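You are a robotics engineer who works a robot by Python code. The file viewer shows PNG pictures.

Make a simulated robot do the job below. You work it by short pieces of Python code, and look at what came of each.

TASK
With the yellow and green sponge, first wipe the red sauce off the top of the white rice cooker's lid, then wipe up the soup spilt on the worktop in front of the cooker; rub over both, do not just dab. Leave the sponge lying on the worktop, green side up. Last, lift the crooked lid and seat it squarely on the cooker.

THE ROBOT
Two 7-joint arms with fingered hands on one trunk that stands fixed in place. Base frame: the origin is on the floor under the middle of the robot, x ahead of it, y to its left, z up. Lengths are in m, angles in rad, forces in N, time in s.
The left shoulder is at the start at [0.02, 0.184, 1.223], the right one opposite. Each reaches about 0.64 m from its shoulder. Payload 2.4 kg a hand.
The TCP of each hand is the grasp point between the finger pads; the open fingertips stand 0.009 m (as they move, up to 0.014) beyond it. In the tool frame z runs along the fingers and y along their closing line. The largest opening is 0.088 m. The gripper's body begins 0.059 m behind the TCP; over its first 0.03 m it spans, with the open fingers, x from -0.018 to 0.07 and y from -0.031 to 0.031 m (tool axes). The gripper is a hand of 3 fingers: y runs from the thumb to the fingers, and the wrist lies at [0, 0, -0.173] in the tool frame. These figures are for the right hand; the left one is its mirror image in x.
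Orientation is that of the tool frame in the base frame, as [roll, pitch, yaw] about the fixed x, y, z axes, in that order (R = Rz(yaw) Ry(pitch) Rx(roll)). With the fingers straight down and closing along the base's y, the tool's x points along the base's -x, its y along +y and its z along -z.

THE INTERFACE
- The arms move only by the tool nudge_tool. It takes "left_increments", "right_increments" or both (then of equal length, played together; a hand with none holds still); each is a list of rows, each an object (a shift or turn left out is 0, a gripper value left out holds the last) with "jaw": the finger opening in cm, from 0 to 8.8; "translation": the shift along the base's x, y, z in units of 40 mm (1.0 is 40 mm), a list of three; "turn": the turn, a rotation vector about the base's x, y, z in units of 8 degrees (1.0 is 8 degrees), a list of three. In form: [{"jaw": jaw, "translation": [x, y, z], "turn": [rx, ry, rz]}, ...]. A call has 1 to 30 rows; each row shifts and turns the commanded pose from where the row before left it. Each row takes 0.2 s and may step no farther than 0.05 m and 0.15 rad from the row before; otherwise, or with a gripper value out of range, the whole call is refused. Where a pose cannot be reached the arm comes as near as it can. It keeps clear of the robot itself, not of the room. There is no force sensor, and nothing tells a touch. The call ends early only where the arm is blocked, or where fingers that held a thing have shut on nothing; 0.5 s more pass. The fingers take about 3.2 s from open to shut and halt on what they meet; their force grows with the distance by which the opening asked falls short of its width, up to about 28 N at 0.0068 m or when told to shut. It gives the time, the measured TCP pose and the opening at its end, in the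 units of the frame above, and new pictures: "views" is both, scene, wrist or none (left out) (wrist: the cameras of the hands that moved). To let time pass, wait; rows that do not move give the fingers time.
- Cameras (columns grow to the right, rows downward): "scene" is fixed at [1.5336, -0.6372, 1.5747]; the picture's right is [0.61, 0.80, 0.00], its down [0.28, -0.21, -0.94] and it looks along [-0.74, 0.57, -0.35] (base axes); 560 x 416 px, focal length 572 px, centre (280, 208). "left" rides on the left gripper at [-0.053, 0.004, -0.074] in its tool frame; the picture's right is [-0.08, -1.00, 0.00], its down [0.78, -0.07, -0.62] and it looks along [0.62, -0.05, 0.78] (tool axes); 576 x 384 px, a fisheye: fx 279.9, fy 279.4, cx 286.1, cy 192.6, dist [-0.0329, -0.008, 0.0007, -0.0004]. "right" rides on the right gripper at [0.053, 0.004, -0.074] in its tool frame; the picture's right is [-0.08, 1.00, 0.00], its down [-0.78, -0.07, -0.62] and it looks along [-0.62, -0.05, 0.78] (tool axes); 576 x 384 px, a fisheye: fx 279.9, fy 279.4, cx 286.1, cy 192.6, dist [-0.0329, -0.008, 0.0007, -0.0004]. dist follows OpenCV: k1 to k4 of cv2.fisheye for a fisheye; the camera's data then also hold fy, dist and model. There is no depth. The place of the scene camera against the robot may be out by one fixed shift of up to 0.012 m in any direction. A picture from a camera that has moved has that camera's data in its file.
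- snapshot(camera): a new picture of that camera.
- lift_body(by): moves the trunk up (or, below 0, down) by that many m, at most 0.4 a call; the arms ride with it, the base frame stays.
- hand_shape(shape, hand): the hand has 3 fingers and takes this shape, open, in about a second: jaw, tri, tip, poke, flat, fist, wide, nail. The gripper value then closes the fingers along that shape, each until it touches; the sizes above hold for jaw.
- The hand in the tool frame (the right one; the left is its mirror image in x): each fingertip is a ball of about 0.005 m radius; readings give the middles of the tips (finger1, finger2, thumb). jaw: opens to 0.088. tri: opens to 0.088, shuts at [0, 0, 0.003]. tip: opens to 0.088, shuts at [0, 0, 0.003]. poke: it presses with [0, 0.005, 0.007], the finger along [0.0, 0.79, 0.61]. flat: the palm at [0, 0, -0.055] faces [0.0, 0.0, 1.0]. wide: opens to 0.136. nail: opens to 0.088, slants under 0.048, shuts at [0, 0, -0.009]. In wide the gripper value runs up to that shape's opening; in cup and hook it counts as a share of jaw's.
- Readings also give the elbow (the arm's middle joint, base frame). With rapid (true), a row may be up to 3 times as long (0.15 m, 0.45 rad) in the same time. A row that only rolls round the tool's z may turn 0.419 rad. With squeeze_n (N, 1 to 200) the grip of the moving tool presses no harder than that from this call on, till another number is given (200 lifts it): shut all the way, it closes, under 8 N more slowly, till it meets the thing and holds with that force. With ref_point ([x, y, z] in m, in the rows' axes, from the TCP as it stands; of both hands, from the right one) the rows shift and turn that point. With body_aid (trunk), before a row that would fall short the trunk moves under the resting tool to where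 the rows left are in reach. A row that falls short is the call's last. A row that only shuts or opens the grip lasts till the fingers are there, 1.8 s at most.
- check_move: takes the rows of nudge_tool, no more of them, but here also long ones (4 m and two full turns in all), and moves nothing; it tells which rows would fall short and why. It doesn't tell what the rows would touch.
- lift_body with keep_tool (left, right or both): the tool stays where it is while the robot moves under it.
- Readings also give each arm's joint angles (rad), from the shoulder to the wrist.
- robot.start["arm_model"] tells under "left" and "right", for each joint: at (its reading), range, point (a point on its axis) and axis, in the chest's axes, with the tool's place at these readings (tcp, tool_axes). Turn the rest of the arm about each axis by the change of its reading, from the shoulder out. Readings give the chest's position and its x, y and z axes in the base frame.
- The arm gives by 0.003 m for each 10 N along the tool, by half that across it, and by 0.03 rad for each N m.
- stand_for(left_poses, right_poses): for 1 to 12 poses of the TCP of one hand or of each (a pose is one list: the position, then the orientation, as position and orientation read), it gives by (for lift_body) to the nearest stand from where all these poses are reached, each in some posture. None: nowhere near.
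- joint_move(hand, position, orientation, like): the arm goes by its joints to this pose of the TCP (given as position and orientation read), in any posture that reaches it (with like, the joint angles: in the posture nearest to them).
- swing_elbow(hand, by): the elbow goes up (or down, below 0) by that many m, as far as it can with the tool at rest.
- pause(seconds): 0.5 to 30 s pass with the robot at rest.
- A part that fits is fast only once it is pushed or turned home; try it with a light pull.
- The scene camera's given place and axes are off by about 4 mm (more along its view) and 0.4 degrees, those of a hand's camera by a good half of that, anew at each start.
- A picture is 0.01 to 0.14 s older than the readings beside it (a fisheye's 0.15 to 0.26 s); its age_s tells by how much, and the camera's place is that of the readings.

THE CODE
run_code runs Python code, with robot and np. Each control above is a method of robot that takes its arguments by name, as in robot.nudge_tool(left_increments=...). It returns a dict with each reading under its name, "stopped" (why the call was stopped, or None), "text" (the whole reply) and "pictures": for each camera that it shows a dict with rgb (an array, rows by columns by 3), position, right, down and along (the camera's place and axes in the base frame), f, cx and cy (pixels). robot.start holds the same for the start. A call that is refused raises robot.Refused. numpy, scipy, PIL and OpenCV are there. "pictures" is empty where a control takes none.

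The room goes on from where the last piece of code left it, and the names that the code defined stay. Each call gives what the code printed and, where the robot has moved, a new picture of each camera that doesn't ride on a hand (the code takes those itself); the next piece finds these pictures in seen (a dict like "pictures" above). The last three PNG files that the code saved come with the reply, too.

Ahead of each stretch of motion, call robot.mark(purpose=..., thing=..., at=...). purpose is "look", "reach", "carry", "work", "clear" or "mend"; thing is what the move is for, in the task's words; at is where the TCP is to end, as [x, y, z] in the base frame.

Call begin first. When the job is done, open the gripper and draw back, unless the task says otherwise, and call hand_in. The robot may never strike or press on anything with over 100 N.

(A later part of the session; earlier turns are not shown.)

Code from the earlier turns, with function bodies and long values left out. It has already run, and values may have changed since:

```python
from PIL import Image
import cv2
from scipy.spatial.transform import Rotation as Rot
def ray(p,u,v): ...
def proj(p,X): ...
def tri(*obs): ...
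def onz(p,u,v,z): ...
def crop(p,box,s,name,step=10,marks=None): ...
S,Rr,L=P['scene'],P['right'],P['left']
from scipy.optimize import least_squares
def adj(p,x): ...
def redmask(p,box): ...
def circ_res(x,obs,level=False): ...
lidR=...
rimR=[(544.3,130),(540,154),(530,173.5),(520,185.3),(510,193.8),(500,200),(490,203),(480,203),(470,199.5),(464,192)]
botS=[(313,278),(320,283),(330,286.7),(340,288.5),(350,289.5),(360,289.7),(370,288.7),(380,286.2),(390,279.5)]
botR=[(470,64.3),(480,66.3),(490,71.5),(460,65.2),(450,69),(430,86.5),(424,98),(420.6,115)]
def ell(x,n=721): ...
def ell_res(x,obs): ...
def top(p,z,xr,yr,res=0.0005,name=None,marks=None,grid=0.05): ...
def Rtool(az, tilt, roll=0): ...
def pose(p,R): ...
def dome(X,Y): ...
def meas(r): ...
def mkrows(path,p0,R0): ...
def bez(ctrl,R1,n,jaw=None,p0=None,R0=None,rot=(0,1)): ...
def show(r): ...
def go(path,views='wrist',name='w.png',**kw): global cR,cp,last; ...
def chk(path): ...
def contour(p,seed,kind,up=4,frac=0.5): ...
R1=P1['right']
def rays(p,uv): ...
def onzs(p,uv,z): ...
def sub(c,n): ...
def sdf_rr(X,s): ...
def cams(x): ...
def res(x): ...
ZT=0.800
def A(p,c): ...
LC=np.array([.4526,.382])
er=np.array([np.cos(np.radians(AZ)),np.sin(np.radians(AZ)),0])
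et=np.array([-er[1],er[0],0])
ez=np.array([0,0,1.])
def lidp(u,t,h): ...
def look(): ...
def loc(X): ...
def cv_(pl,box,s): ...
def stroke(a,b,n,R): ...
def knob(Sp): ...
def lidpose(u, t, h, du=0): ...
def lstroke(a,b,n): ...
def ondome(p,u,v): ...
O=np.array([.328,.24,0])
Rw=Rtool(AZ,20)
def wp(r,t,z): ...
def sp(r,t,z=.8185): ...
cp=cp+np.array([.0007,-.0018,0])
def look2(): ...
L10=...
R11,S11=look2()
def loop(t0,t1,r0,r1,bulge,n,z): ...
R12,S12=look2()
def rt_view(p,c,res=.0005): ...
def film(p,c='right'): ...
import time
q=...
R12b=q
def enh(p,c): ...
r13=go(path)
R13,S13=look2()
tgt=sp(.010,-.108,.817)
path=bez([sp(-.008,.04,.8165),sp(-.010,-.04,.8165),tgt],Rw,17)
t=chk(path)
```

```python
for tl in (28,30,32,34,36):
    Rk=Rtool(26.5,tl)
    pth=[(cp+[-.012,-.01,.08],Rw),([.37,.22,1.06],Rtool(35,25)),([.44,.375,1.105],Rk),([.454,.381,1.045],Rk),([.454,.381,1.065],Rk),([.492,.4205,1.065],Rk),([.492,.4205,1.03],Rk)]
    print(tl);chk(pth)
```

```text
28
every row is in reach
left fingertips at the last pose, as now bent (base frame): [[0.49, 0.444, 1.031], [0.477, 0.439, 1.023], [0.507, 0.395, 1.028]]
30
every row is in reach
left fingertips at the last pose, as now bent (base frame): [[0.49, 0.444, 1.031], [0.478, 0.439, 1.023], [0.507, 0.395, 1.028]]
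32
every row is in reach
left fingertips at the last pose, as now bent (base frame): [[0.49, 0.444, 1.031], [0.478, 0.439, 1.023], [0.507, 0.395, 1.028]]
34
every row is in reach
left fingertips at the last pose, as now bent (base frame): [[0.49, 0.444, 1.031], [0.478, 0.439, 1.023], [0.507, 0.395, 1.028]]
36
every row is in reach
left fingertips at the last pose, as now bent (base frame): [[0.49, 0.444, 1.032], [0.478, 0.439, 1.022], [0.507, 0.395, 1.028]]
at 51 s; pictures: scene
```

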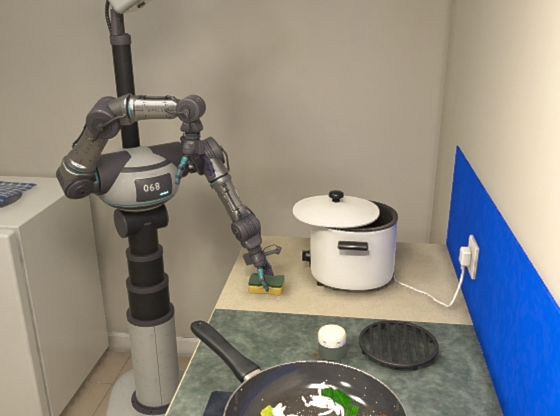

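```python
Rk=Rtool(26.5,31)
robot.mark(purpose='clear',thing="sponge left on the worktop, green side up",at=[float(v) for v in cp+[0,0,.003]])
r=go([(cp+[0,0,.003],Rw,None),(cp+[0,0,.003],Rw,8.4)],views='none')
tgt=np.array([.450,.379,1.105])
path=bez([[.405,.175,.95],[.34,.18,1.10],[.40,.31,1.15],tgt],Rk,18,rot=(.25,.95))
path=[(p,R,6.2 if i>=4 else None) for i,(p,R,_) in enumerate(path)]
for p,R,_ in path: print(p.round(3),round(np.hypot(*(p[:2]-LC)),3),(p-0.173*R[:,2]).round(3))
if r['left_opening']>.078:
    robot.mark(purpose='reach',thing="knob of the crooked lid",at=[float(v) for v in tgt])
    r15=go(path);L15=r15['pictures']['left'];R15,S15=look2();print(film(R15))
```

```text
t 52.0 stopped None pos [0.4105 0.1785 0.8198] err mm [ 0.2  0.6 -0.2] rot err deg [0.02 0.03 0.02] open 0.0835
 q [1.977, -0.38, -0.241, 1.534, 0.251, -0.274, 2.403] elbow [0.2362, 0.1025, 1.1606] chest [-0.0005, -0.0008, 1.0921] tips [[-0.0076, 0.0467, 0.0042], [0.0079, 0.0481, 0.0047], [-0.0002, -0.0479, 0.0014]]
[0.41  0.178 0.833] 0.209 [0.367 0.136 0.996]
[0.408 0.177 0.852] 0.209 [0.366 0.136 1.015]
[0.405 0.178 0.876] 0.21 [0.363 0.136 1.039]
[0.401 0.179 0.904] 0.21 [0.358 0.137 1.067]
[0.395 0.182 0.935] 0.208 [0.353 0.14  1.098]
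[0.39  0.187 0.968] 0.204 [0.346 0.146 1.13 ]
[0.386 0.196 1.   ] 0.198 [0.338 0.154 1.161]
[0.383 0.208 1.031] 0.188 [0.331 0.166 1.19 ]
[0.383 0.224 1.058] 0.173 [0.327 0.181 1.216]
[0.385 0.242 1.081] 0.155 [0.325 0.2   1.237]
[0.391 0.264 1.098] 0.134 [0.327 0.221 1.253]
[0.398 0.286 1.11 ] 0.11 [0.331 0.244 1.264]
[0.408 0.308 1.117] 0.086 [0.337 0.266 1.269]
[0.419 0.328 1.119] 0.064 [0.344 0.287 1.27 ]
[0.429 0.346 1.118] 0.043 [0.352 0.306 1.267]
[0.438 0.361 1.114] 0.026 [0.358 0.321 1.262]
[0.445 0.372 1.109] 0.013 [0.365 0.332 1.257]
[0.45  0.379 1.105] 0.004 [0.37  0.339 1.253]
t 56.6 stopped None pos [0.4484 0.378  1.1059] err mm [-1.6 -1.   0.9] rot err deg [-0.2   0.22  0.42] open 0.0619
 q [2.574, 0.283, -0.272, 1.15, -0.155, -0.838, 1.71] elbow [0.1678, 0.2569, 1.2727] chest [-0.0005, -0.0007, 1.0927] tips [[-0.0074, 0.036, 0.0037], [0.008, 0.036, 0.004], [0.0003, -0.0368, 0.0031]]
[3.036 2.12  2.758]
at 57 s; pictures: scene, w.png, a.png, b.png
```

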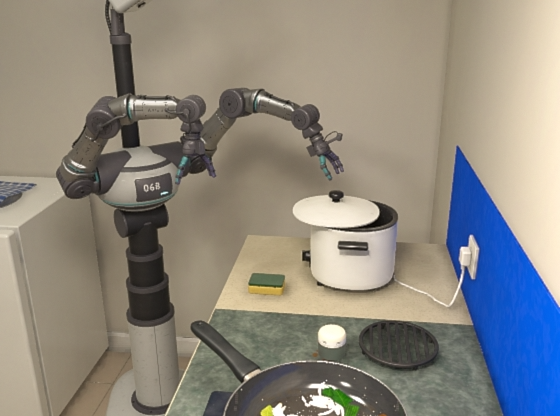

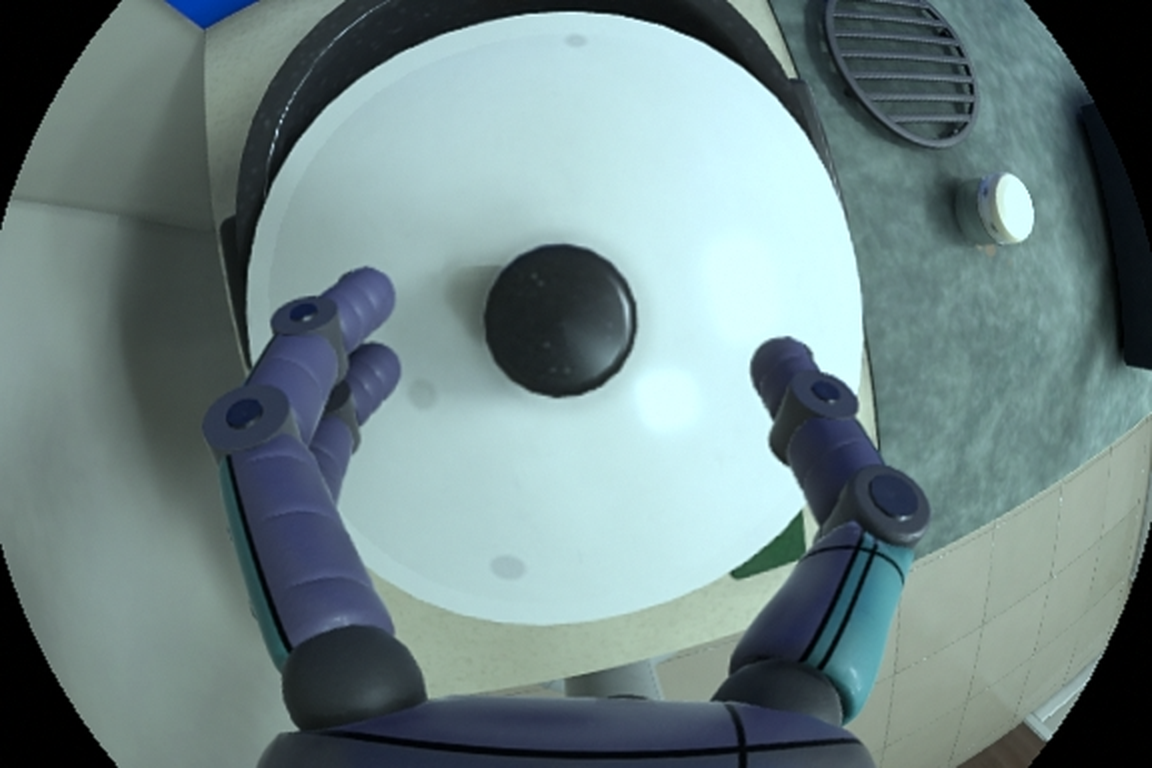

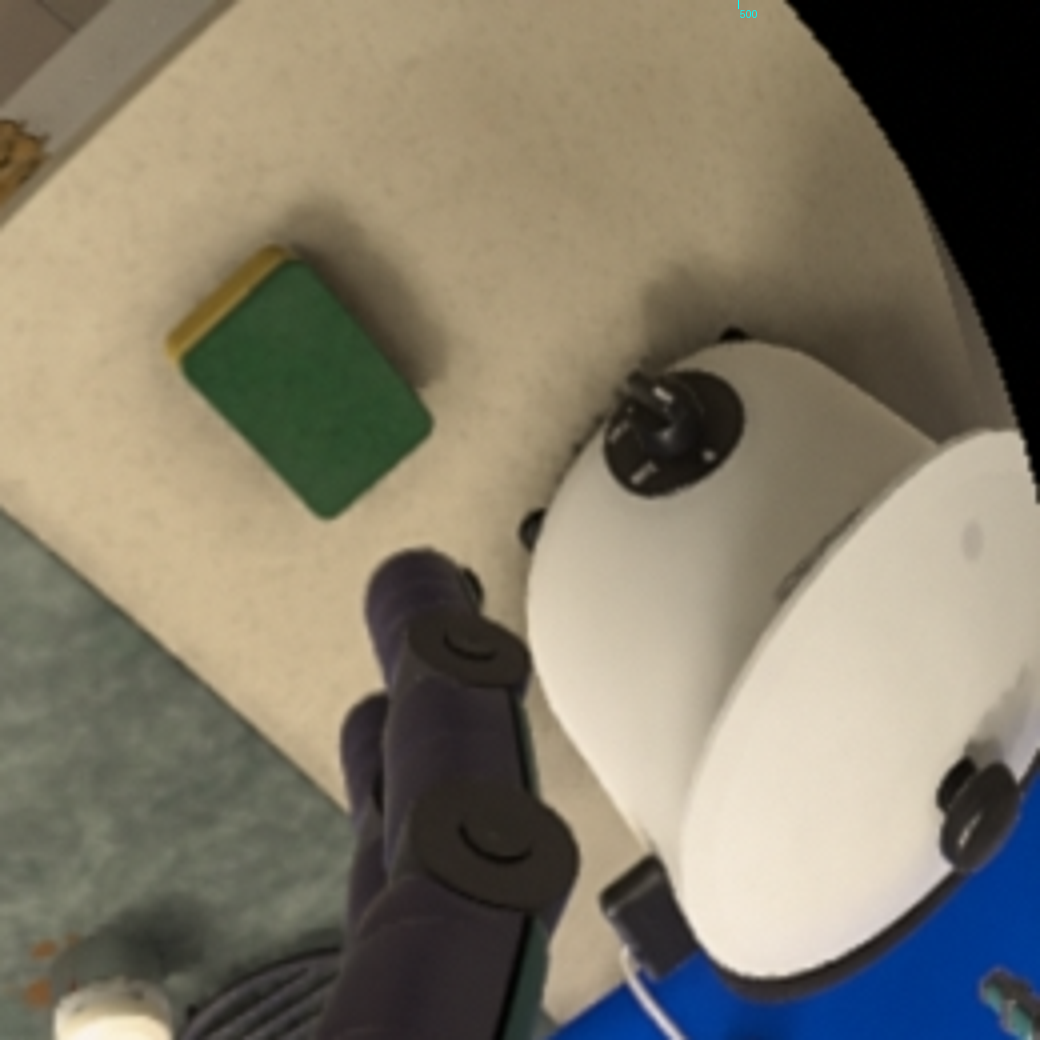

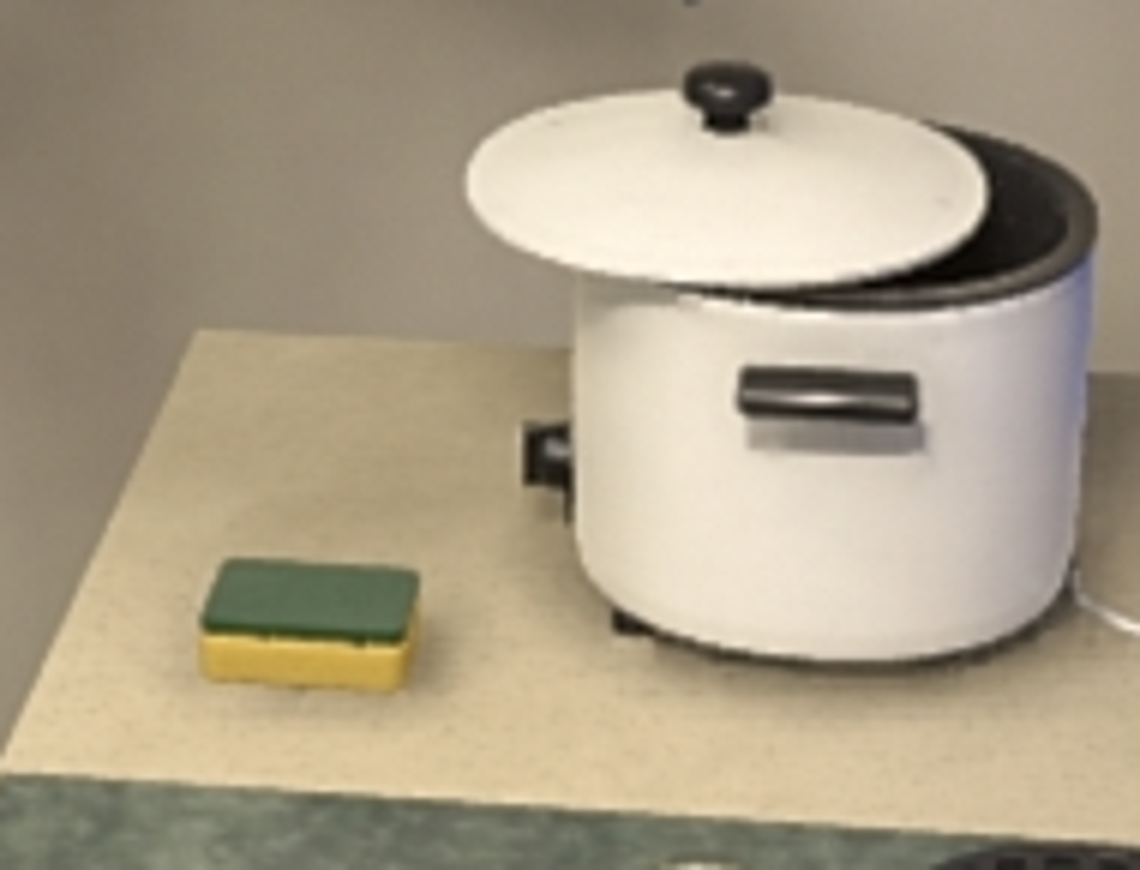

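```python
from scipy.ndimage import map_coordinates,gaussian_filter
def edges(p,c,z,rad,angs,w=.008,sign=0,thr=6):
    g=gaussian_filter(p['rgb'].astype(float).mean(-1),.7);out=[]
    for a in np.radians(angs):
        rs=np.linspace(rad-w,rad+w,81);X=np.c_[c[0]+rs*np.cos(a),c[1]+rs*np.sin(a),np.full(81,z)];uv=proj(p,X)
        if uv[:,1].min()<0 or uv[:,1].max()>g.shape[0]-1: continue
        v=map_coordinates(g,[uv[:,1],uv[:,0]],order=3,prefilter=False);d=np.gradient(v)/np.linalg.norm(uv[1]-uv[0]);d=np.abs(d) if sign==0 else d*sign;i=np.argmax(d)
        if 2<i<78 and d[i]>thr: out.append(uv[i])
    return np.array(out)
def fitc(X,r=None):
    f=(lambda x:np.hypot(X[:,0]-x[0],X[:,1]-x[1])-(x[2] if r is None else r))
    o=least_squares(f,[X[:,0].mean(),X[:,1].mean(),.1] if r is None else [.49,.42,r],loss='soft_l1',f_scale=.0003);return o.x.round(4),np.median(np.abs(o.fun)).round(5),len(X)
l15=A(L15,'left')
eK=edges(l15,[.455,.381],1.044,.02,np.arange(0,360,10),.007,1)
eL=edges(l15,[.455,.381],1.0,.123,np.r_[-150:120:6,170:210:6],.008,-1)
eR=edges(l15,[.491,.4205],.987,.124,np.r_[-30:130:3],.008,1)
for z in (1.040,1.044,1.048): print('knob',z,fitc(onzs(l15,eK,z)))
for z in (.996,1.0,1.004): print('lid',z,fitc(onzs(l15,eL,z)))
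for z in (.983,.987,.991): print('rim',z,fitc(onzs(l15,eR,z)),fitc(onzs(l15,eR,z),.123))
crop(L15,(90,0,450,330),3,'a.png',step=500,marks=np.vstack([eK,eL,eR]))
s15=A(S15,'scene');r15c=A(R15,'right')
print('knob tri',tri((l15,*eK.mean(0)),(s15,335.8,194.1)),tri((l15,*eK.mean(0)),(r15c,560.5,203.8)))
crop(S15,(320,182,352,208),24,'b.png',step=2)
Image.fromarray(np.hstack([enh(R1,'right'),enh(R15,'right')])).save('c.png')
```

```text
knob 1.04 (array([0.4533, 0.3802, 0.0215]), np.float64(0.0001), 36)
knob 1.044 (array([0.4533, 0.3803, 0.021 ]), np.float64(0.0001), 36)
knob 1.048 (array([0.4534, 0.3804, 0.0204]), np.float64(0.0001), 36)
lid 0.996 (array([0.4532, 0.3814, 0.1253]), np.float64(0.00116), 43)
lid 1.0 (array([0.4532, 0.3815, 0.1228]), np.float64(0.00113), 43)
lid 1.004 (array([0.4533, 0.3816, 0.1203]), np.float64(0.00111), 43)
rim 0.983 (array([0.493 , 0.4206, 0.1264]), np.float64(0.00041), 25) (array([0.4976, 0.4249, 0.123 ]), np.float64(0.00108), 25)
rim 0.987 (array([0.4923, 0.4199, 0.124 ]), np.float64(0.00041), 25) (array([0.4937, 0.4212, 0.123 ]), np.float64(0.00025), 25)
rim 0.991 (array([0.4915, 0.4192, 0.1217]), np.float64(0.0004), 25) (array([0.4897, 0.4177, 0.123 ]), np.float64(0.00052), 25)
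knob tri (array([0.4543, 0.3811, 1.0457]), [0.0004, 0.0004]) (array([0.4535, 0.3811, 1.0455]), [0.0007, 0.0007])
at 57 s; pictures: a.png, b.png, c.png
```

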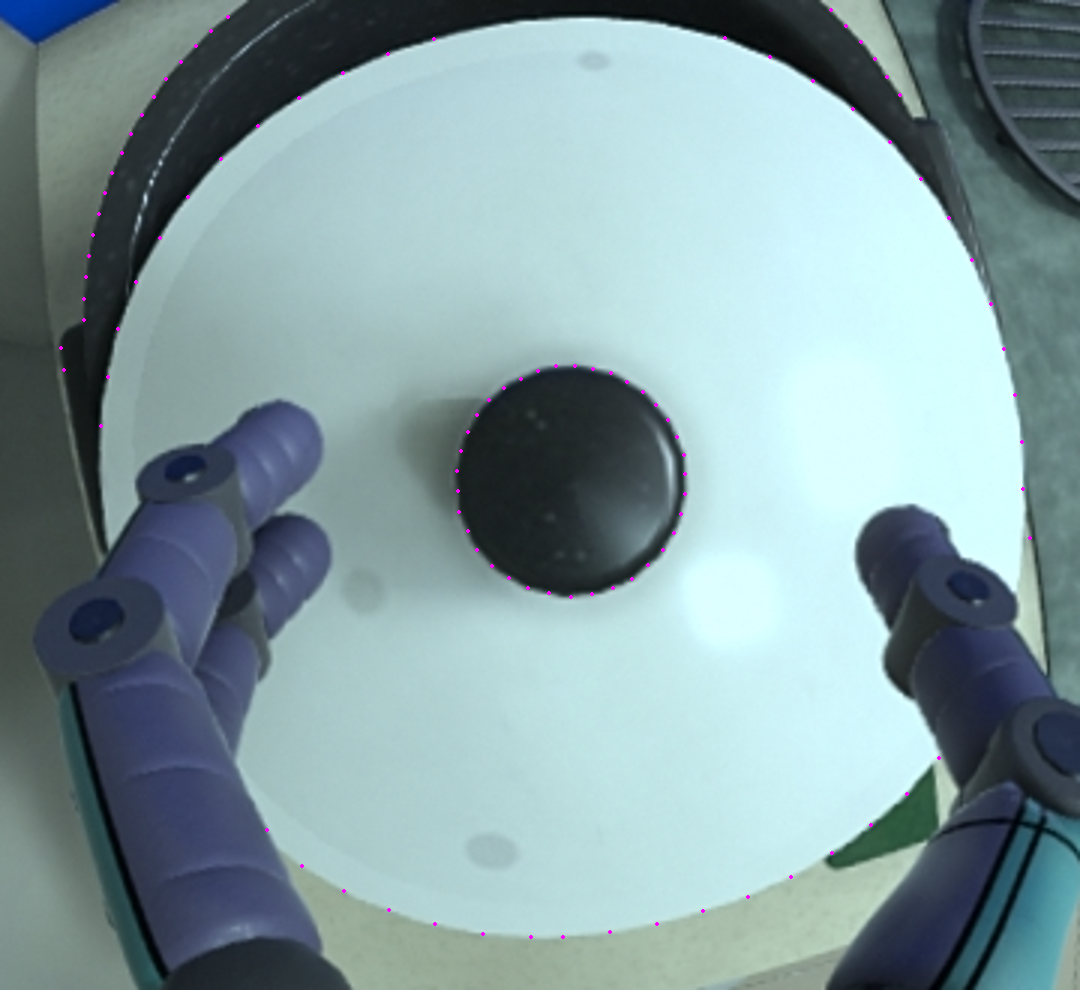

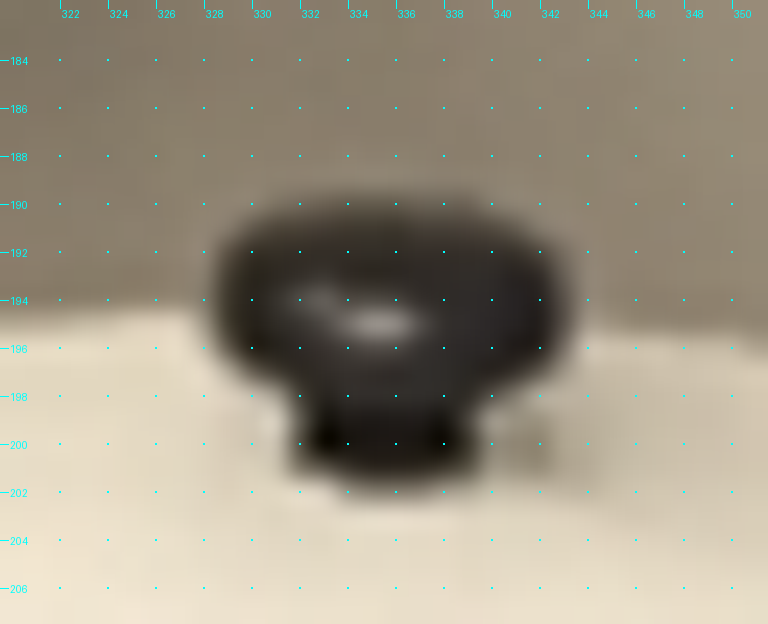

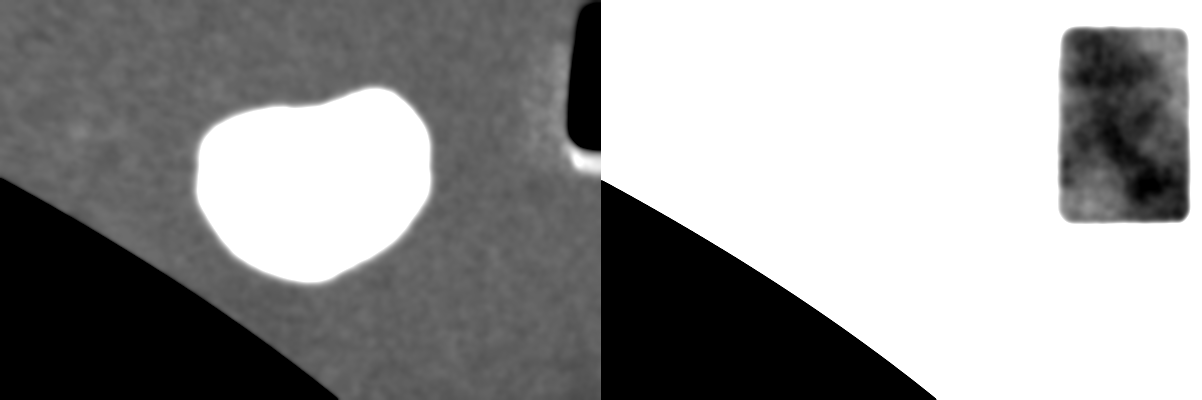

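```python
def polar(X,c): d=X[:,:2]-c;return np.degrees(np.arctan2(d[:,1],d[:,0])),np.hypot(*d.T)
a,r_=polar(onzs(l15,eL,1.0),[.4532,.3815]);print(np.c_[a,r_*1000].round(1).tolist())
def fit4(X,fix=None):
    def f(x):
        a,r=polar(X,x[:2]);a=np.radians(a);return r-(x[2]+x[3]*np.cos(4*(a-x[4])))
    o=least_squares(f,[*fitc(X)[0],.002,0],loss='soft_l1',f_scale=.0002,x_scale=[1e-3]*4+[.1]);return o.x.round(4),np.median(np.abs(o.fun)).round(5)
print('lid',fit4(onzs(l15,eL,1.0)))
a,r_=polar(onzs(l15,eR,.987),[.4923,.42]);print(np.c_[a,r_*1000].round(1).tolist())
print('rim',fit4(onzs(l15,eR[:-2],.987)))
print('lid at start',fit4(onzs(A(Rr,'right'),lidR,1.0)))
def enh(p,c):
    a,_,_=rt_view(p,c);a=cv2.GaussianBlur(a,(0,0),2);f=a[...,0]/(a[...,1]+1);f=f-np.median(f[300:380,400:560]);return np.clip(100+f*1200,0,255).astype(np.uint8)
Image.fromarray(np.hstack([enh(R1,'right'),enh(R15,'right')])).save('c.png')
```

```text
[[-149.4, 122.1], [-143.3, 121.7], [-137.3, 121.2], [-131.2, 121.2], [-125.2, 122.0], [-119.2, 122.5], [-113.1, 123.3], [-107.1, 124.1], [-101.1, 124.9], [-95.2, 125.3], [-65.3, 125.6], [-59.4, 121.9], [-53.4, 121.7], [-47.5, 121.2], [-41.6, 121.3], [-35.7, 122.0], [-29.8, 122.4], [-23.9, 122.9], [-18.0, 123.5], [-12.1, 124.1], [-6.1, 124.3], [-0.2, 124.2], [5.7, 124.2], [11.6, 123.9], [47.2, 119.8], [53.2, 120.5], [59.1, 120.9], [65.1, 121.5], [71.1, 122.3], [77.1, 123.1], [83.1, 123.1], [89.2, 123.3], [95.2, 123.3], [101.2, 123.1], [107.3, 122.2], [113.3, 121.6], [170.1, 121.3], [176.2, 124.2], [-177.7, 124.2], [-171.6, 123.9], [-165.6, 123.6], [-159.5, 123.3], [-153.4, 122.6]]
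lid (array([ 0.4533,  0.3806,  0.1225,  0.0018, -0.0044]), np.float64(0.00013))
[[-30.1, 123.6], [-27.1, 123.6], [-24.0, 124.0], [-21.0, 124.2], [-18.0, 124.2], [-14.9, 124.6], [75.6, 122.7], [78.6, 123.4], [81.6, 123.5], [84.6, 123.9], [87.6, 124.2], [90.6, 124.1], [93.6, 124.3], [96.6, 124.2], [99.6, 124.1], [102.5, 124.3], [105.5, 124.2], [108.5, 123.9], [111.5, 123.9], [114.5, 123.6], [117.4, 123.4], [120.4, 123.5], [123.4, 123.1], [126.3, 131.7], [129.3, 131.0]]
rim (array([0.4901, 0.4175, 0.125 , 0.0017, 0.0033]), np.float64(0.00011))
lid at start (array([ 0.4518,  0.3826,  0.1235,  0.0021, -0.0591]), np.float64(0.00049))
at 57 s; pictures: c.png
```

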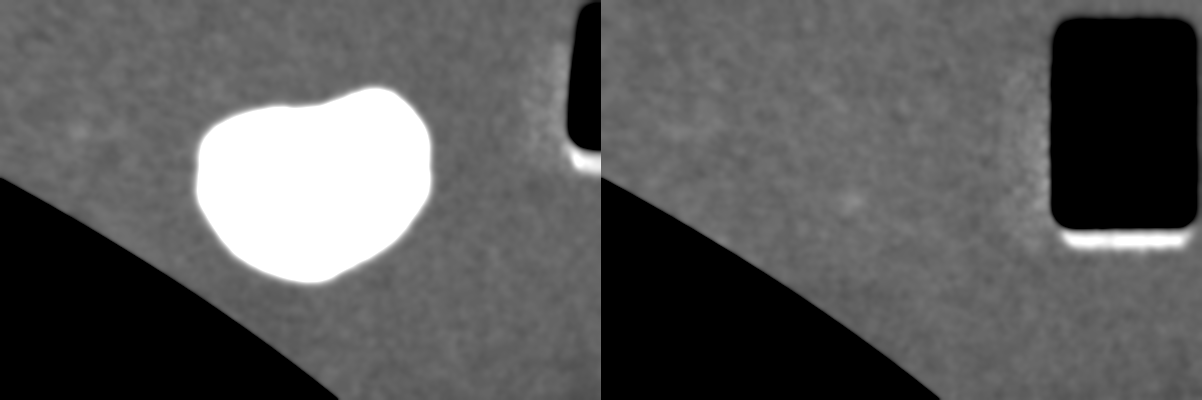

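```python
def se(c,z,rad,n=721,ph=0):
    a=np.linspace(0,2*np.pi,n);r=rad*(1+.0145*np.cos(4*(a-ph)));return np.c_[c[0]+r*np.cos(a),c[1]+r*np.sin(a),np.full(n,z)]
def cres(C,obs):
    r=[]
    for p,uv in obs:
        Q=proj(p,C)
        for q in uv:
            i=np.argmin(((Q[:-1]-q)**2).sum(1));t=Q[i+1]-Q[i];t/=np.linalg.norm(t);d=np.array(q)-Q[i];r.append(t[0]*d[1]-t[1]*d[0])
    return np.array(r)
def ecurve(p,C,w=2.5,sign=0,thr=4):
    g=gaussian_filter(p['rgb'].astype(float).mean(-1),.6);Q=proj(p,C);T=np.gradient(Q,axis=0);T/=np.linalg.norm(T,axis=1)[:,None];out=[]
    for q,t in zip(Q,T):
        n=np.array([t[1],-t[0]]);uv=q+np.linspace(-w,w,51)[:,None]*n
        if uv.min()<0 or uv[:,1].max()>g.shape[0]-1 or uv[:,0].max()>g.shape[1]-1: continue
        d=np.abs(np.gradient(map_coordinates(g,[uv[:,1],uv[:,0]],order=3,prefilter=False)))/(2*w/50);i=np.argmax(d)
        if 1<i<49 and d[i]>thr: out.append(uv[i])
    return np.array(out)
C=se([.4535,.381],1.0,.1225,73)
eLs=ecurve(s15,np.r_[C[42:72],C[:12]]);eLr=ecurve(r15c,C)
o=least_squares(lambda x:cres(se(x[:2],x[2],x[3]),[(s15,eLs),(r15c,eLr),(l15,eL)]),[.4535,.381,1.0,.1225],loss='soft_l1',f_scale=.3,x_scale=1e-3);print('lid',o.x.round(4),np.median(abs(o.fun)));xl=o.x
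C=se([.49,.4175],.988,.1235,121)
eRs=ecurve(s15,C[14:31]);eRr=ecurve(r15c,np.r_[C[108:120],C[:8]])
o=least_squares(lambda x:cres(se(x[:2],x[2],x[3]),[(s15,eRs),(A(Rr,'right'),rimR),(l15,eR[:-2])]),[.49,.4175,.988,.1235],loss='soft_l1',f_scale=.3,x_scale=1e-3);print('rim',o.x.round(4),np.median(abs(o.fun)));xr=o.x
o=least_squares(lambda x:cres(se(x[:2],x[2],x[3]),[(s15,botS),(A(Rr,'right'),botR)]),[.49,.4175,.815,.12],loss='soft_l1',f_scale=.3,x_scale=1e-3);print('bottom',o.x.round(4),np.median(abs(o.fun)))
crop(S15,(285,183,405,240),10,'a.png',step=500,marks=np.vstack([proj(s15,se(xl[:2],xl[2],xl[3],73)),proj(s15,se(xr[:2],xr[2],xr[3],73))]))
crop(R15,(456,90,576,260),6,'b.png',step=500,marks=np.vstack([proj(r15c,se(xl[:2],xl[2],xl[3],73)),proj(r15c,se(xr[:2],xr[2],xr[3],73))]))
p,R=meas(r15);tp=[p+R@np.array(t) for t in r15['left_fingertips']]
crop(S15,(305,140,365,210),12,'c.png',step=500,marks=proj(s15,tp))
print(proj(l15,tp)*2)
```

```text
lid [0.4535 0.3807 1.0006 0.1221] 0.5776204658750108
rim [0.4896 0.4171 0.9913 0.1223] 0.14414124852523824
bottom [0.487  0.4207 0.8124 0.1189] 0.2193673745492851
[[353.19049181 299.83161512]
 [365.13976281 372.05757718]
 [771.45991084 368.08101626]]
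at 57 s; pictures: a.png, b.png, c.png
```

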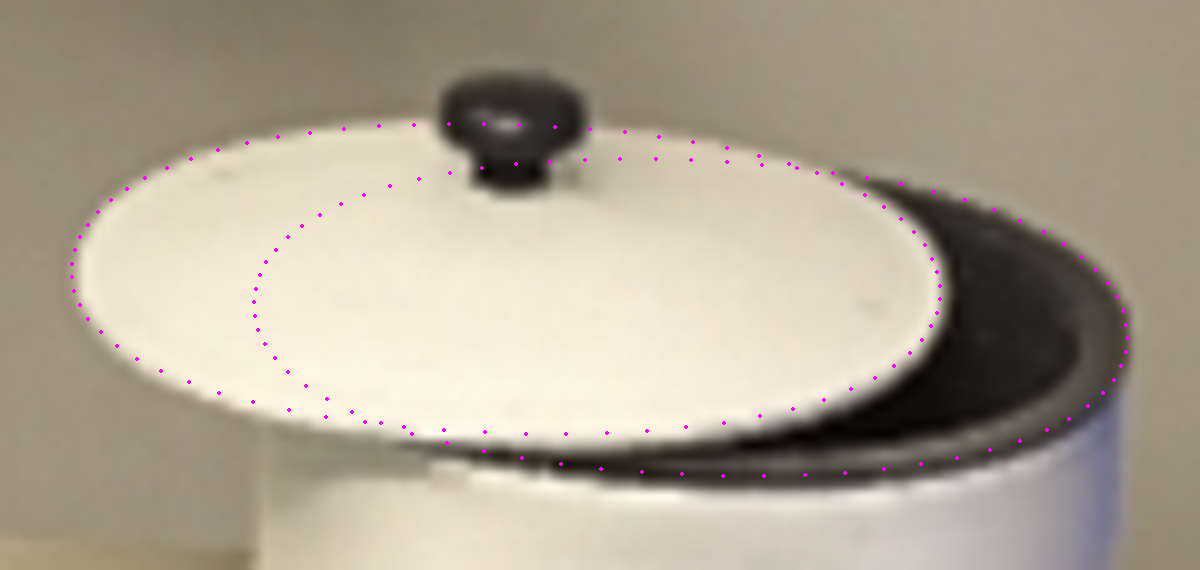

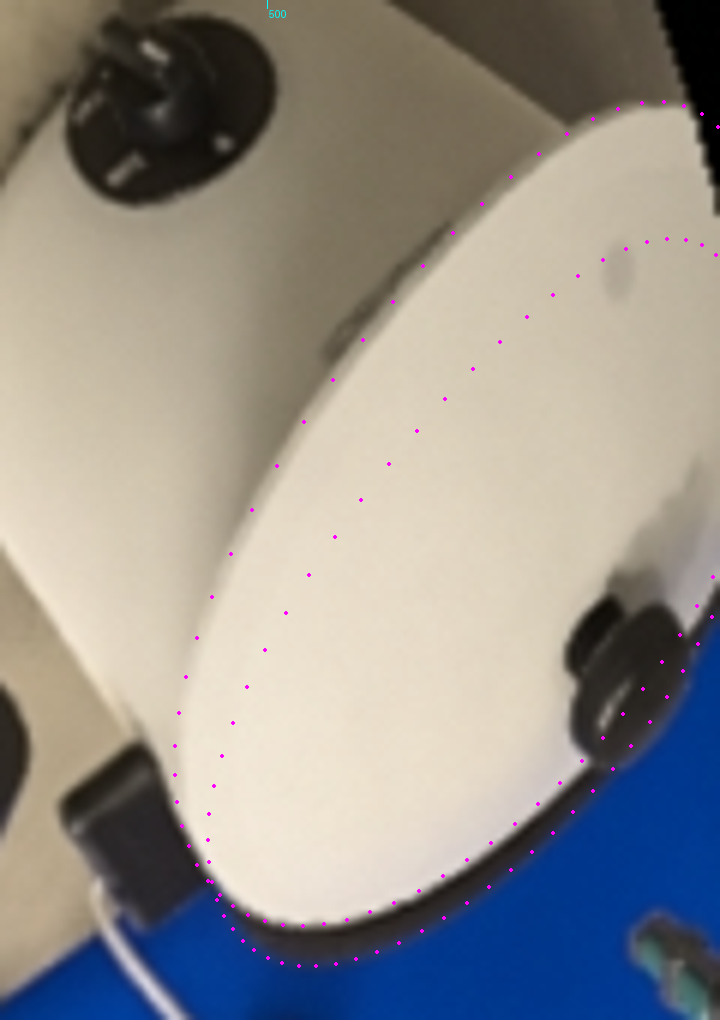

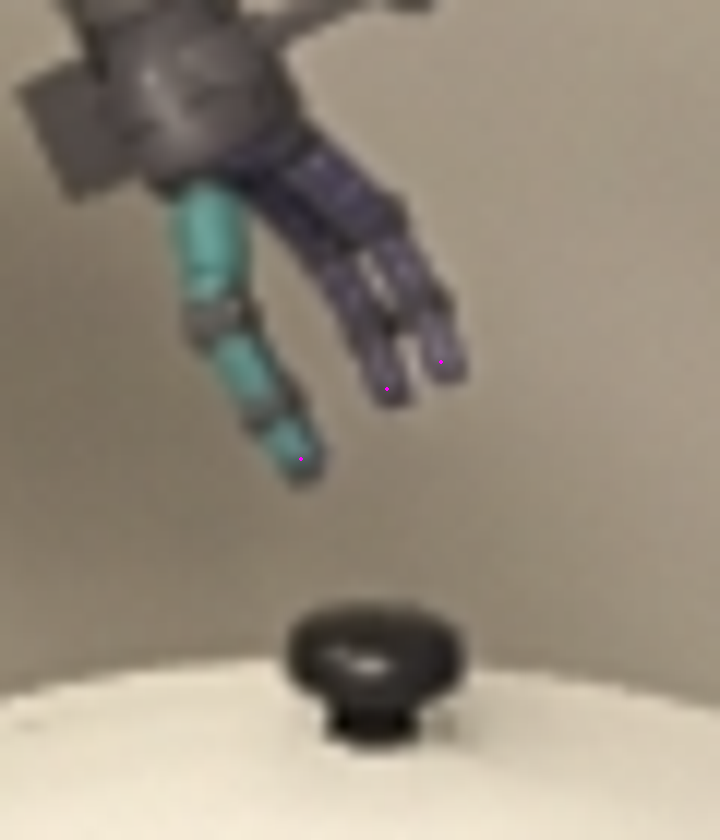

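```python
cp=np.array([.4488,.3783,1.1055])
tgt=np.array([.4518,.3804,1.0458])
robot.mark(purpose='reach',thing="knob of the crooked lid",at=[float(v) for v in tgt])
path=bez([tgt],Rk,6,jaw=5.6)+[(tgt,Rk,0.0)]
r16=go(path,squeeze_n=22);L16=r16['pictures']['left'];R16,S16=look()
```

```text
t 60.1 stopped None pos [0.4548 0.3811 1.0455] err mm [ 3.   0.7 -0.3] rot err deg [-0.13  0.19  0.45] open 0.0363
 q [2.491, 0.298, -0.278, 1.281, -0.147, -0.623, 1.719] elbow [0.1742, 0.2622, 1.2574] chest [-0.0003, -0.0007, 1.0927] tips [[-0.0084, 0.0223, 0.0032], [0.0074, 0.0247, 0.0029], [0.0001, -0.0233, 0.0029]]
at 60 s; pictures: scene, w.png, a.png, b.png
```

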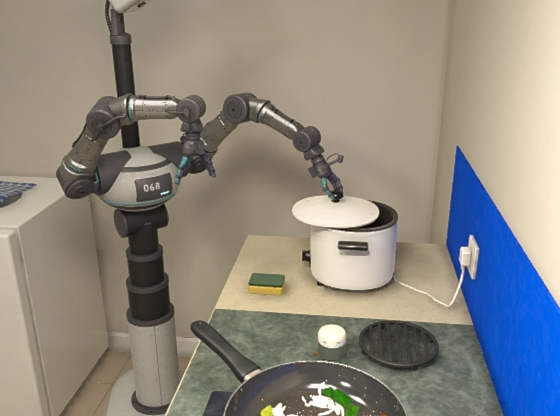

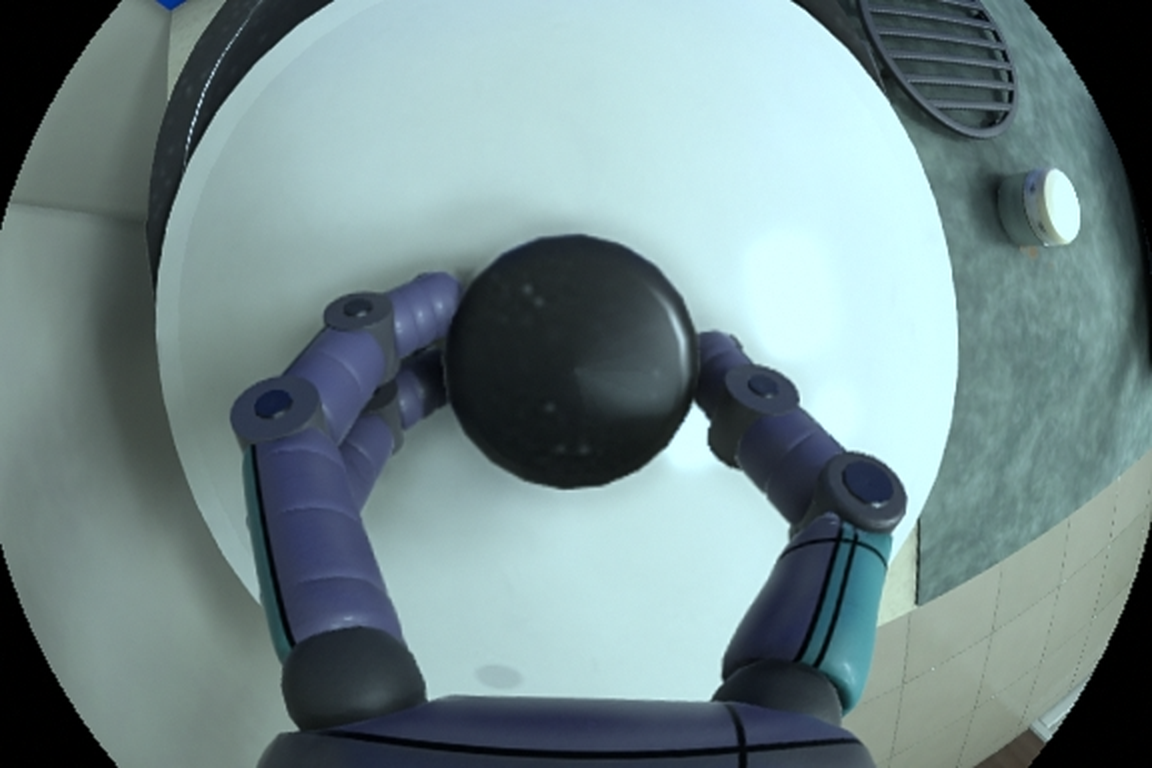

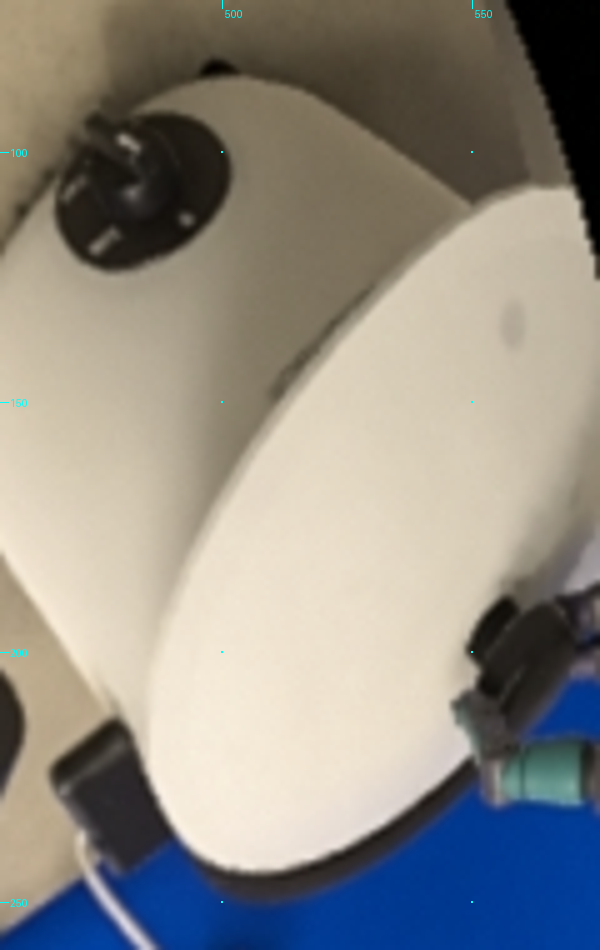

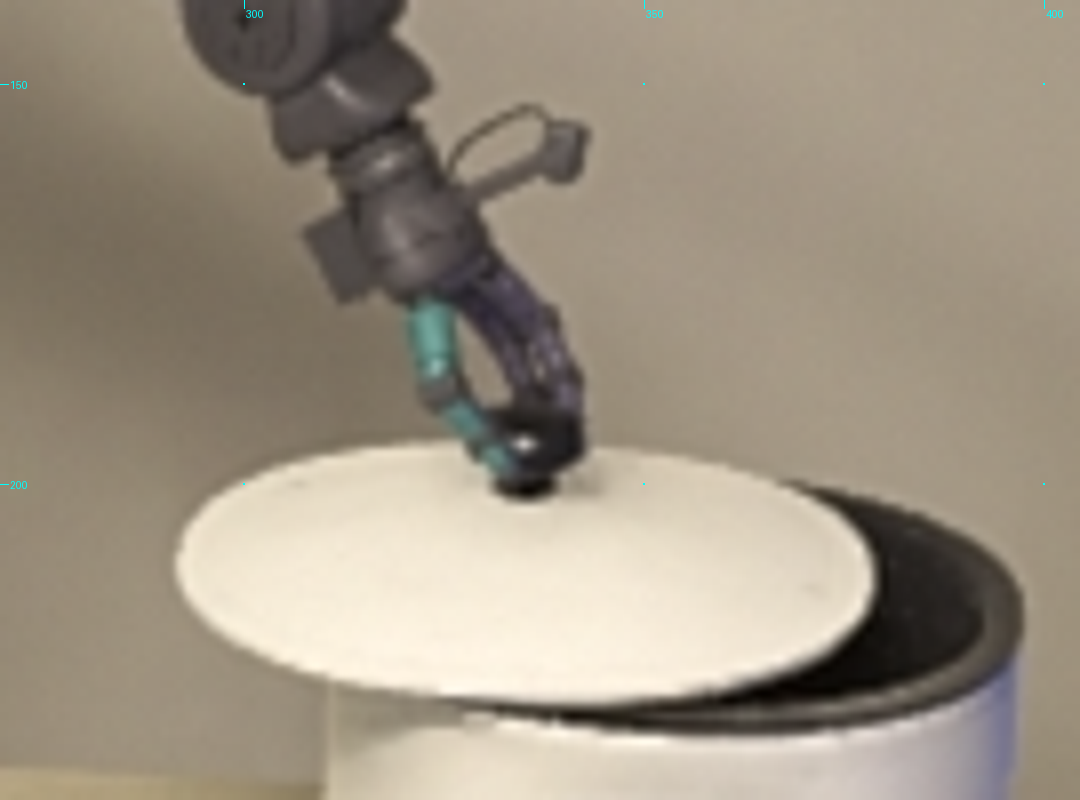

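```python
def lid3(x,n=721):
    C=se([0,0],0,.1221,n);C=C@Rot.from_rotvec(x[3:6]).as_matrix().T;return C+x[:3]
def fitlid(Sp,Rp,Lp,x0,name=None):
    s_,r_,l_=A(Sp,'scene'),dict(r15c,rgb=Rp['rgb']),A(Lp,'left');x=np.array(x0,float)
    for w in (3.5,2.5):
        C=lid3(x,73);ob=[(s_,ecurve(s_,np.r_[C[40:72],C[:14]],w)),(r_,ecurve(r_,np.r_[C[32:46],C[54:72],C[:3]],w))]
        o=least_squares(lambda x:np.r_[cres(lid3(x),ob),x[5]*20],x,loss='soft_l1',f_scale=.4,x_scale=[1e-3]*3+[.01]*3);x=o.x
    return x
xa=fitlid(S15,R15,L15,[*xl[:3],0,0,0]);xb=fitlid(S16,R16,L16,[*xl[:3],0,0,0]);print(xa.round(4),xb.round(4))
l16=A(L16,'left');eK16=edges(l16,[.4535,.380],1.045,.021,np.r_[-40:80:10,160:280:10],.005,1);print(fitc(onzs(l16,eK16,1.045)))
sh=np.clip((xb-xa)[:2],-.002,.002);D=np.r_[xr[:2]-xl[:2]-sh,0];print(D)
g0=cp.copy();tgt=g0+D+[0,0,.008]
path=bez([g0+[0,0,.036],g0+D*.5+[0,0,.04],g0+D+[0,0,.032],tgt],Rk,12)
t=chk(path)
if 'every row is in reach' in t['text']:
    robot.mark(purpose='carry',thing="crooked lid onto the rice cooker",at=[float(v) for v in g0+D-[0,0,.008]])
    r17=go(path);L17=r17['pictures']['left'];R17,S17=look()
```

```text
[0.4544 0.3823 1.0004 0.0166 0.0152 0.    ] [ 0.4541  0.3812  1.0004  0.0173  0.0155 -0.0019]
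(array([0.4534, 0.3803, 0.0213]), np.float64(9e-05), 24)
[0.0364932  0.03748264 0.        ]
every row is in reach
left fingertips at the last pose, as now bent (base frame): [[0.487, 0.443, 1.055], [0.474, 0.438, 1.047], [0.501, 0.399, 1.052]]
t 62.9 stopped None pos [0.4901 0.42   1.0533] err mm [ 1.8  2.1 -0.5] rot err deg [-0.24  0.2   0.44] open 0.0364
 q [2.213, 0.405, -0.197, 0.709, -0.096, -0.911, 1.616] elbow [0.2101, 0.2832, 1.2063] chest [0.0007, -0.0002, 1.0931] tips [[-0.0084, 0.0223, 0.0032], [0.0074, 0.0247, 0.0029], [0.0001, -0.0233, 0.0029]]
at 63 s; pictures: scene, w.png, a.png, b.png
```

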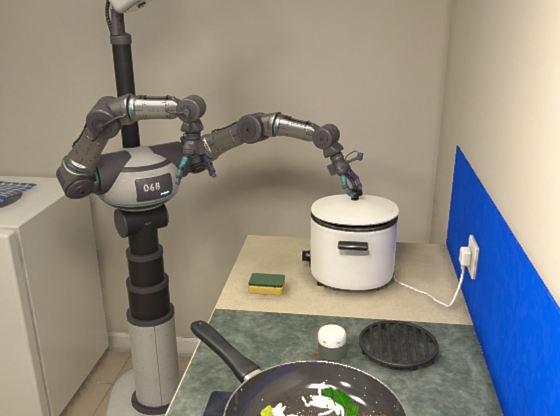

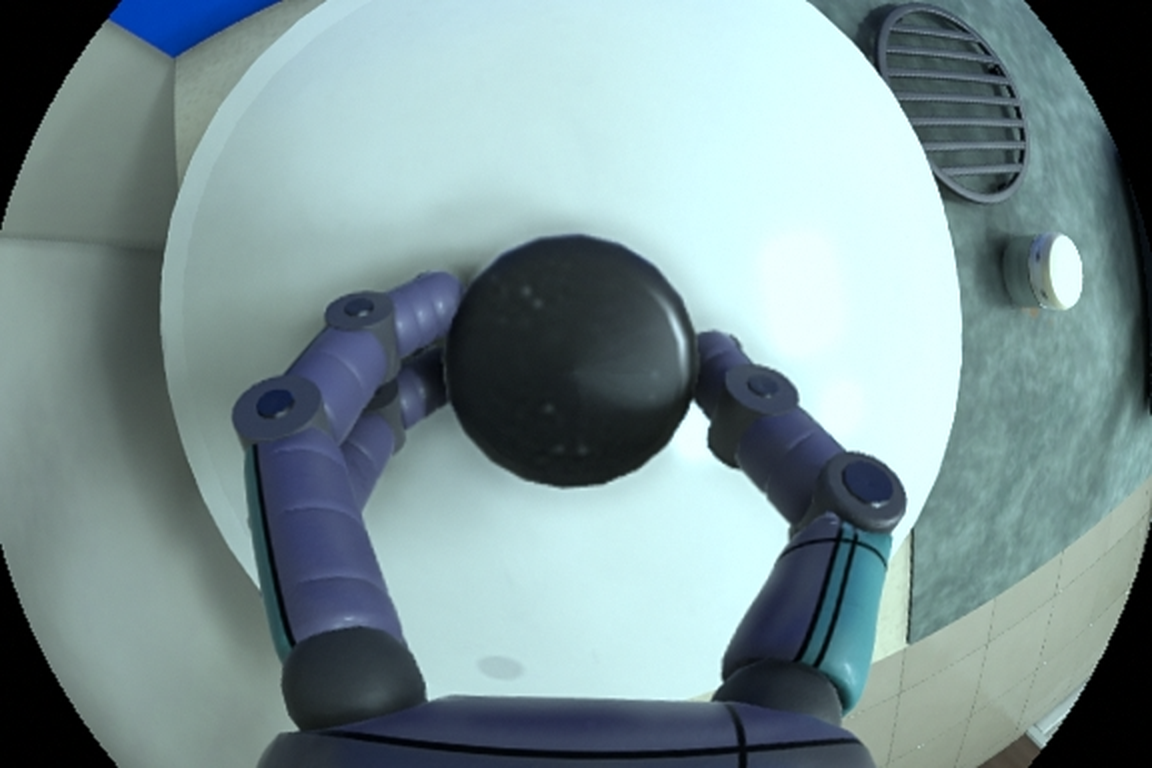

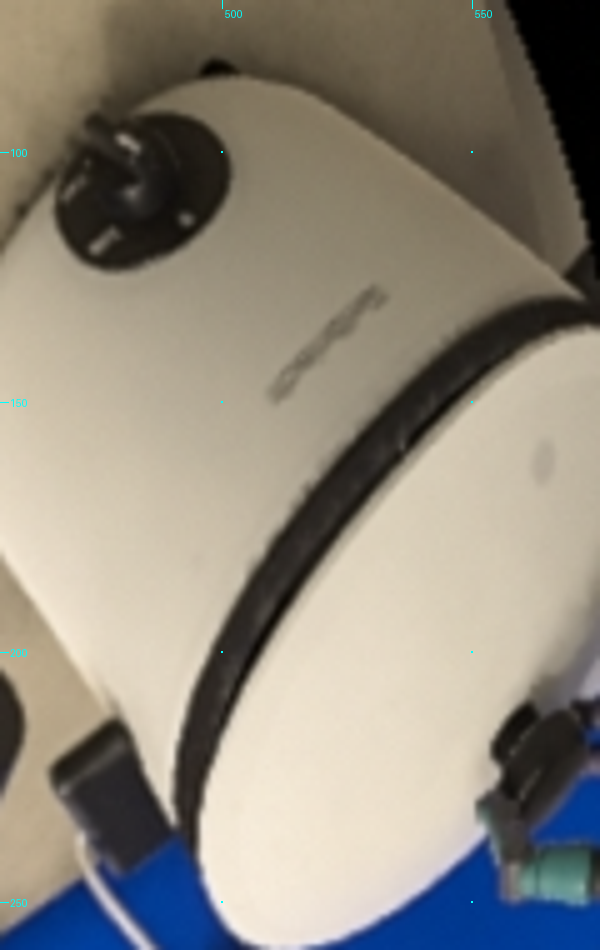

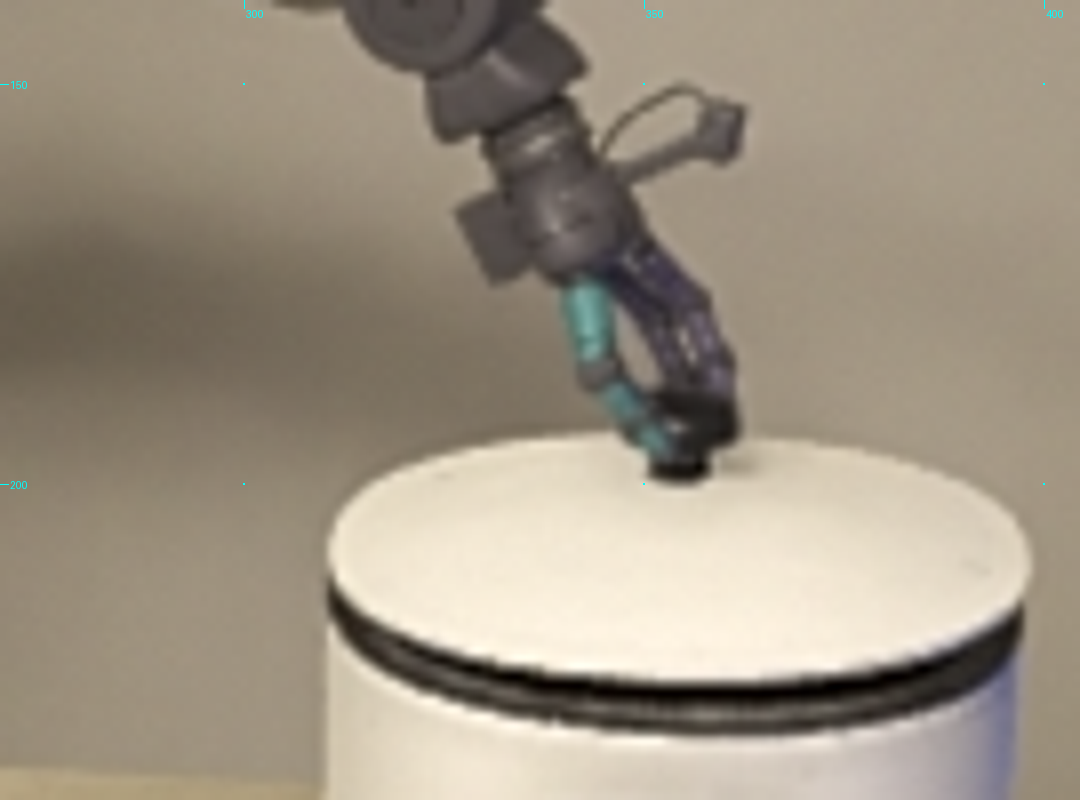

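```python
s17=A(S17,'scene');r17c=dict(r15c,rgb=R17['rgb']);l17=A(L17,'left')
x=np.array([.490,.4175,1.008,0,0,0])
for w in (3,2):
    C=lid3(x,73);obL=[(s17,ecurve(s17,np.r_[C[40:72],C[:14]],w)),(r17c,ecurve(r17c,np.r_[C[33:72],C[:3]],w))]
    o=least_squares(lambda x:np.r_[cres(lid3(x),obL),x[5]*20],x,loss='soft_l1',f_scale=.4,x_scale=[1e-3]*3+[.01]*3);x=o.x
print('lid',x.round(4),np.median(abs(o.fun)),'moved',(x-xb).round(4));xc=x
y=np.array([.4896,.4171,.985,.1223])
for w in (2.5,2):
    C=se(y[:2],y[2],y[3],73);obR=[(s17,ecurve(s17,np.r_[C[48:72],C[:7]],w)),(r17c,ecurve(r17c,C[35:62],w))]
    o=least_squares(lambda y:cres(se(y[:2],y[2],y[3]),obR),y,loss='soft_l1',f_scale=.4,x_scale=1e-3);y=o.x
print('rim foot',y.round(4),np.median(abs(o.fun)));yr=y
# lid's change in the hand
def inhand(Lp):
    l=dict(l16,rgb=Lp['rgb']);x=np.array([.4534,.3803,1.0006,0,0,0])
    k=np.array(fitc(onzs(l,edges(l,[.4535,.380],1.045,.021,np.r_[-40:80:10,160:280:10],.005,1),1.045))[0][:2])
    for w in (5,3):
        e=ecurve(l,lid3(x,145),w)
        f=lambda x:np.r_[cres(lid3(x),[(l,e)]),((x[:3]+Rot.from_rotvec(x[3:]).apply([0,0,.0444]))[:2]-k)*2e4]
        o=least_squares(f,x,loss='cauchy',f_scale=.5,x_scale=[1e-3]*3+[.01]*3);x=o.x
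    return x.round(4),np.median(abs(o.fun)).round(2)
print(inhand(L16),inhand(L17))
crop(S17,(295,180,410,245),10,'a.png',step=500,marks=np.vstack([obL[0][1],obR[0][1]]))
crop(R17,(470,110,576,275),6,'b.png',step=500,marks=np.vstack([obL[1][1],obR[1][1]]))
```

```text
lid [ 0.4907  0.4188  1.0064  0.0118 -0.0161 -0.0232] 0.2433798245834729 moved [ 0.0366  0.0376  0.006  -0.0054 -0.0316 -0.0214]
rim foot [0.4899 0.419  0.9863 0.1208] 0.08135421507163544
(array([ 4.534e-01,  3.805e-01,  1.001e+00,  3.400e-03,  1.000e-04,
       -2.000e-03]), np.float64(0.12)) (array([ 0.4547,  0.3806,  1.0006,  0.0048, -0.0296,  0.0051]), np.float64(0.16))
at 63 s; pictures: a.png, b.png
```

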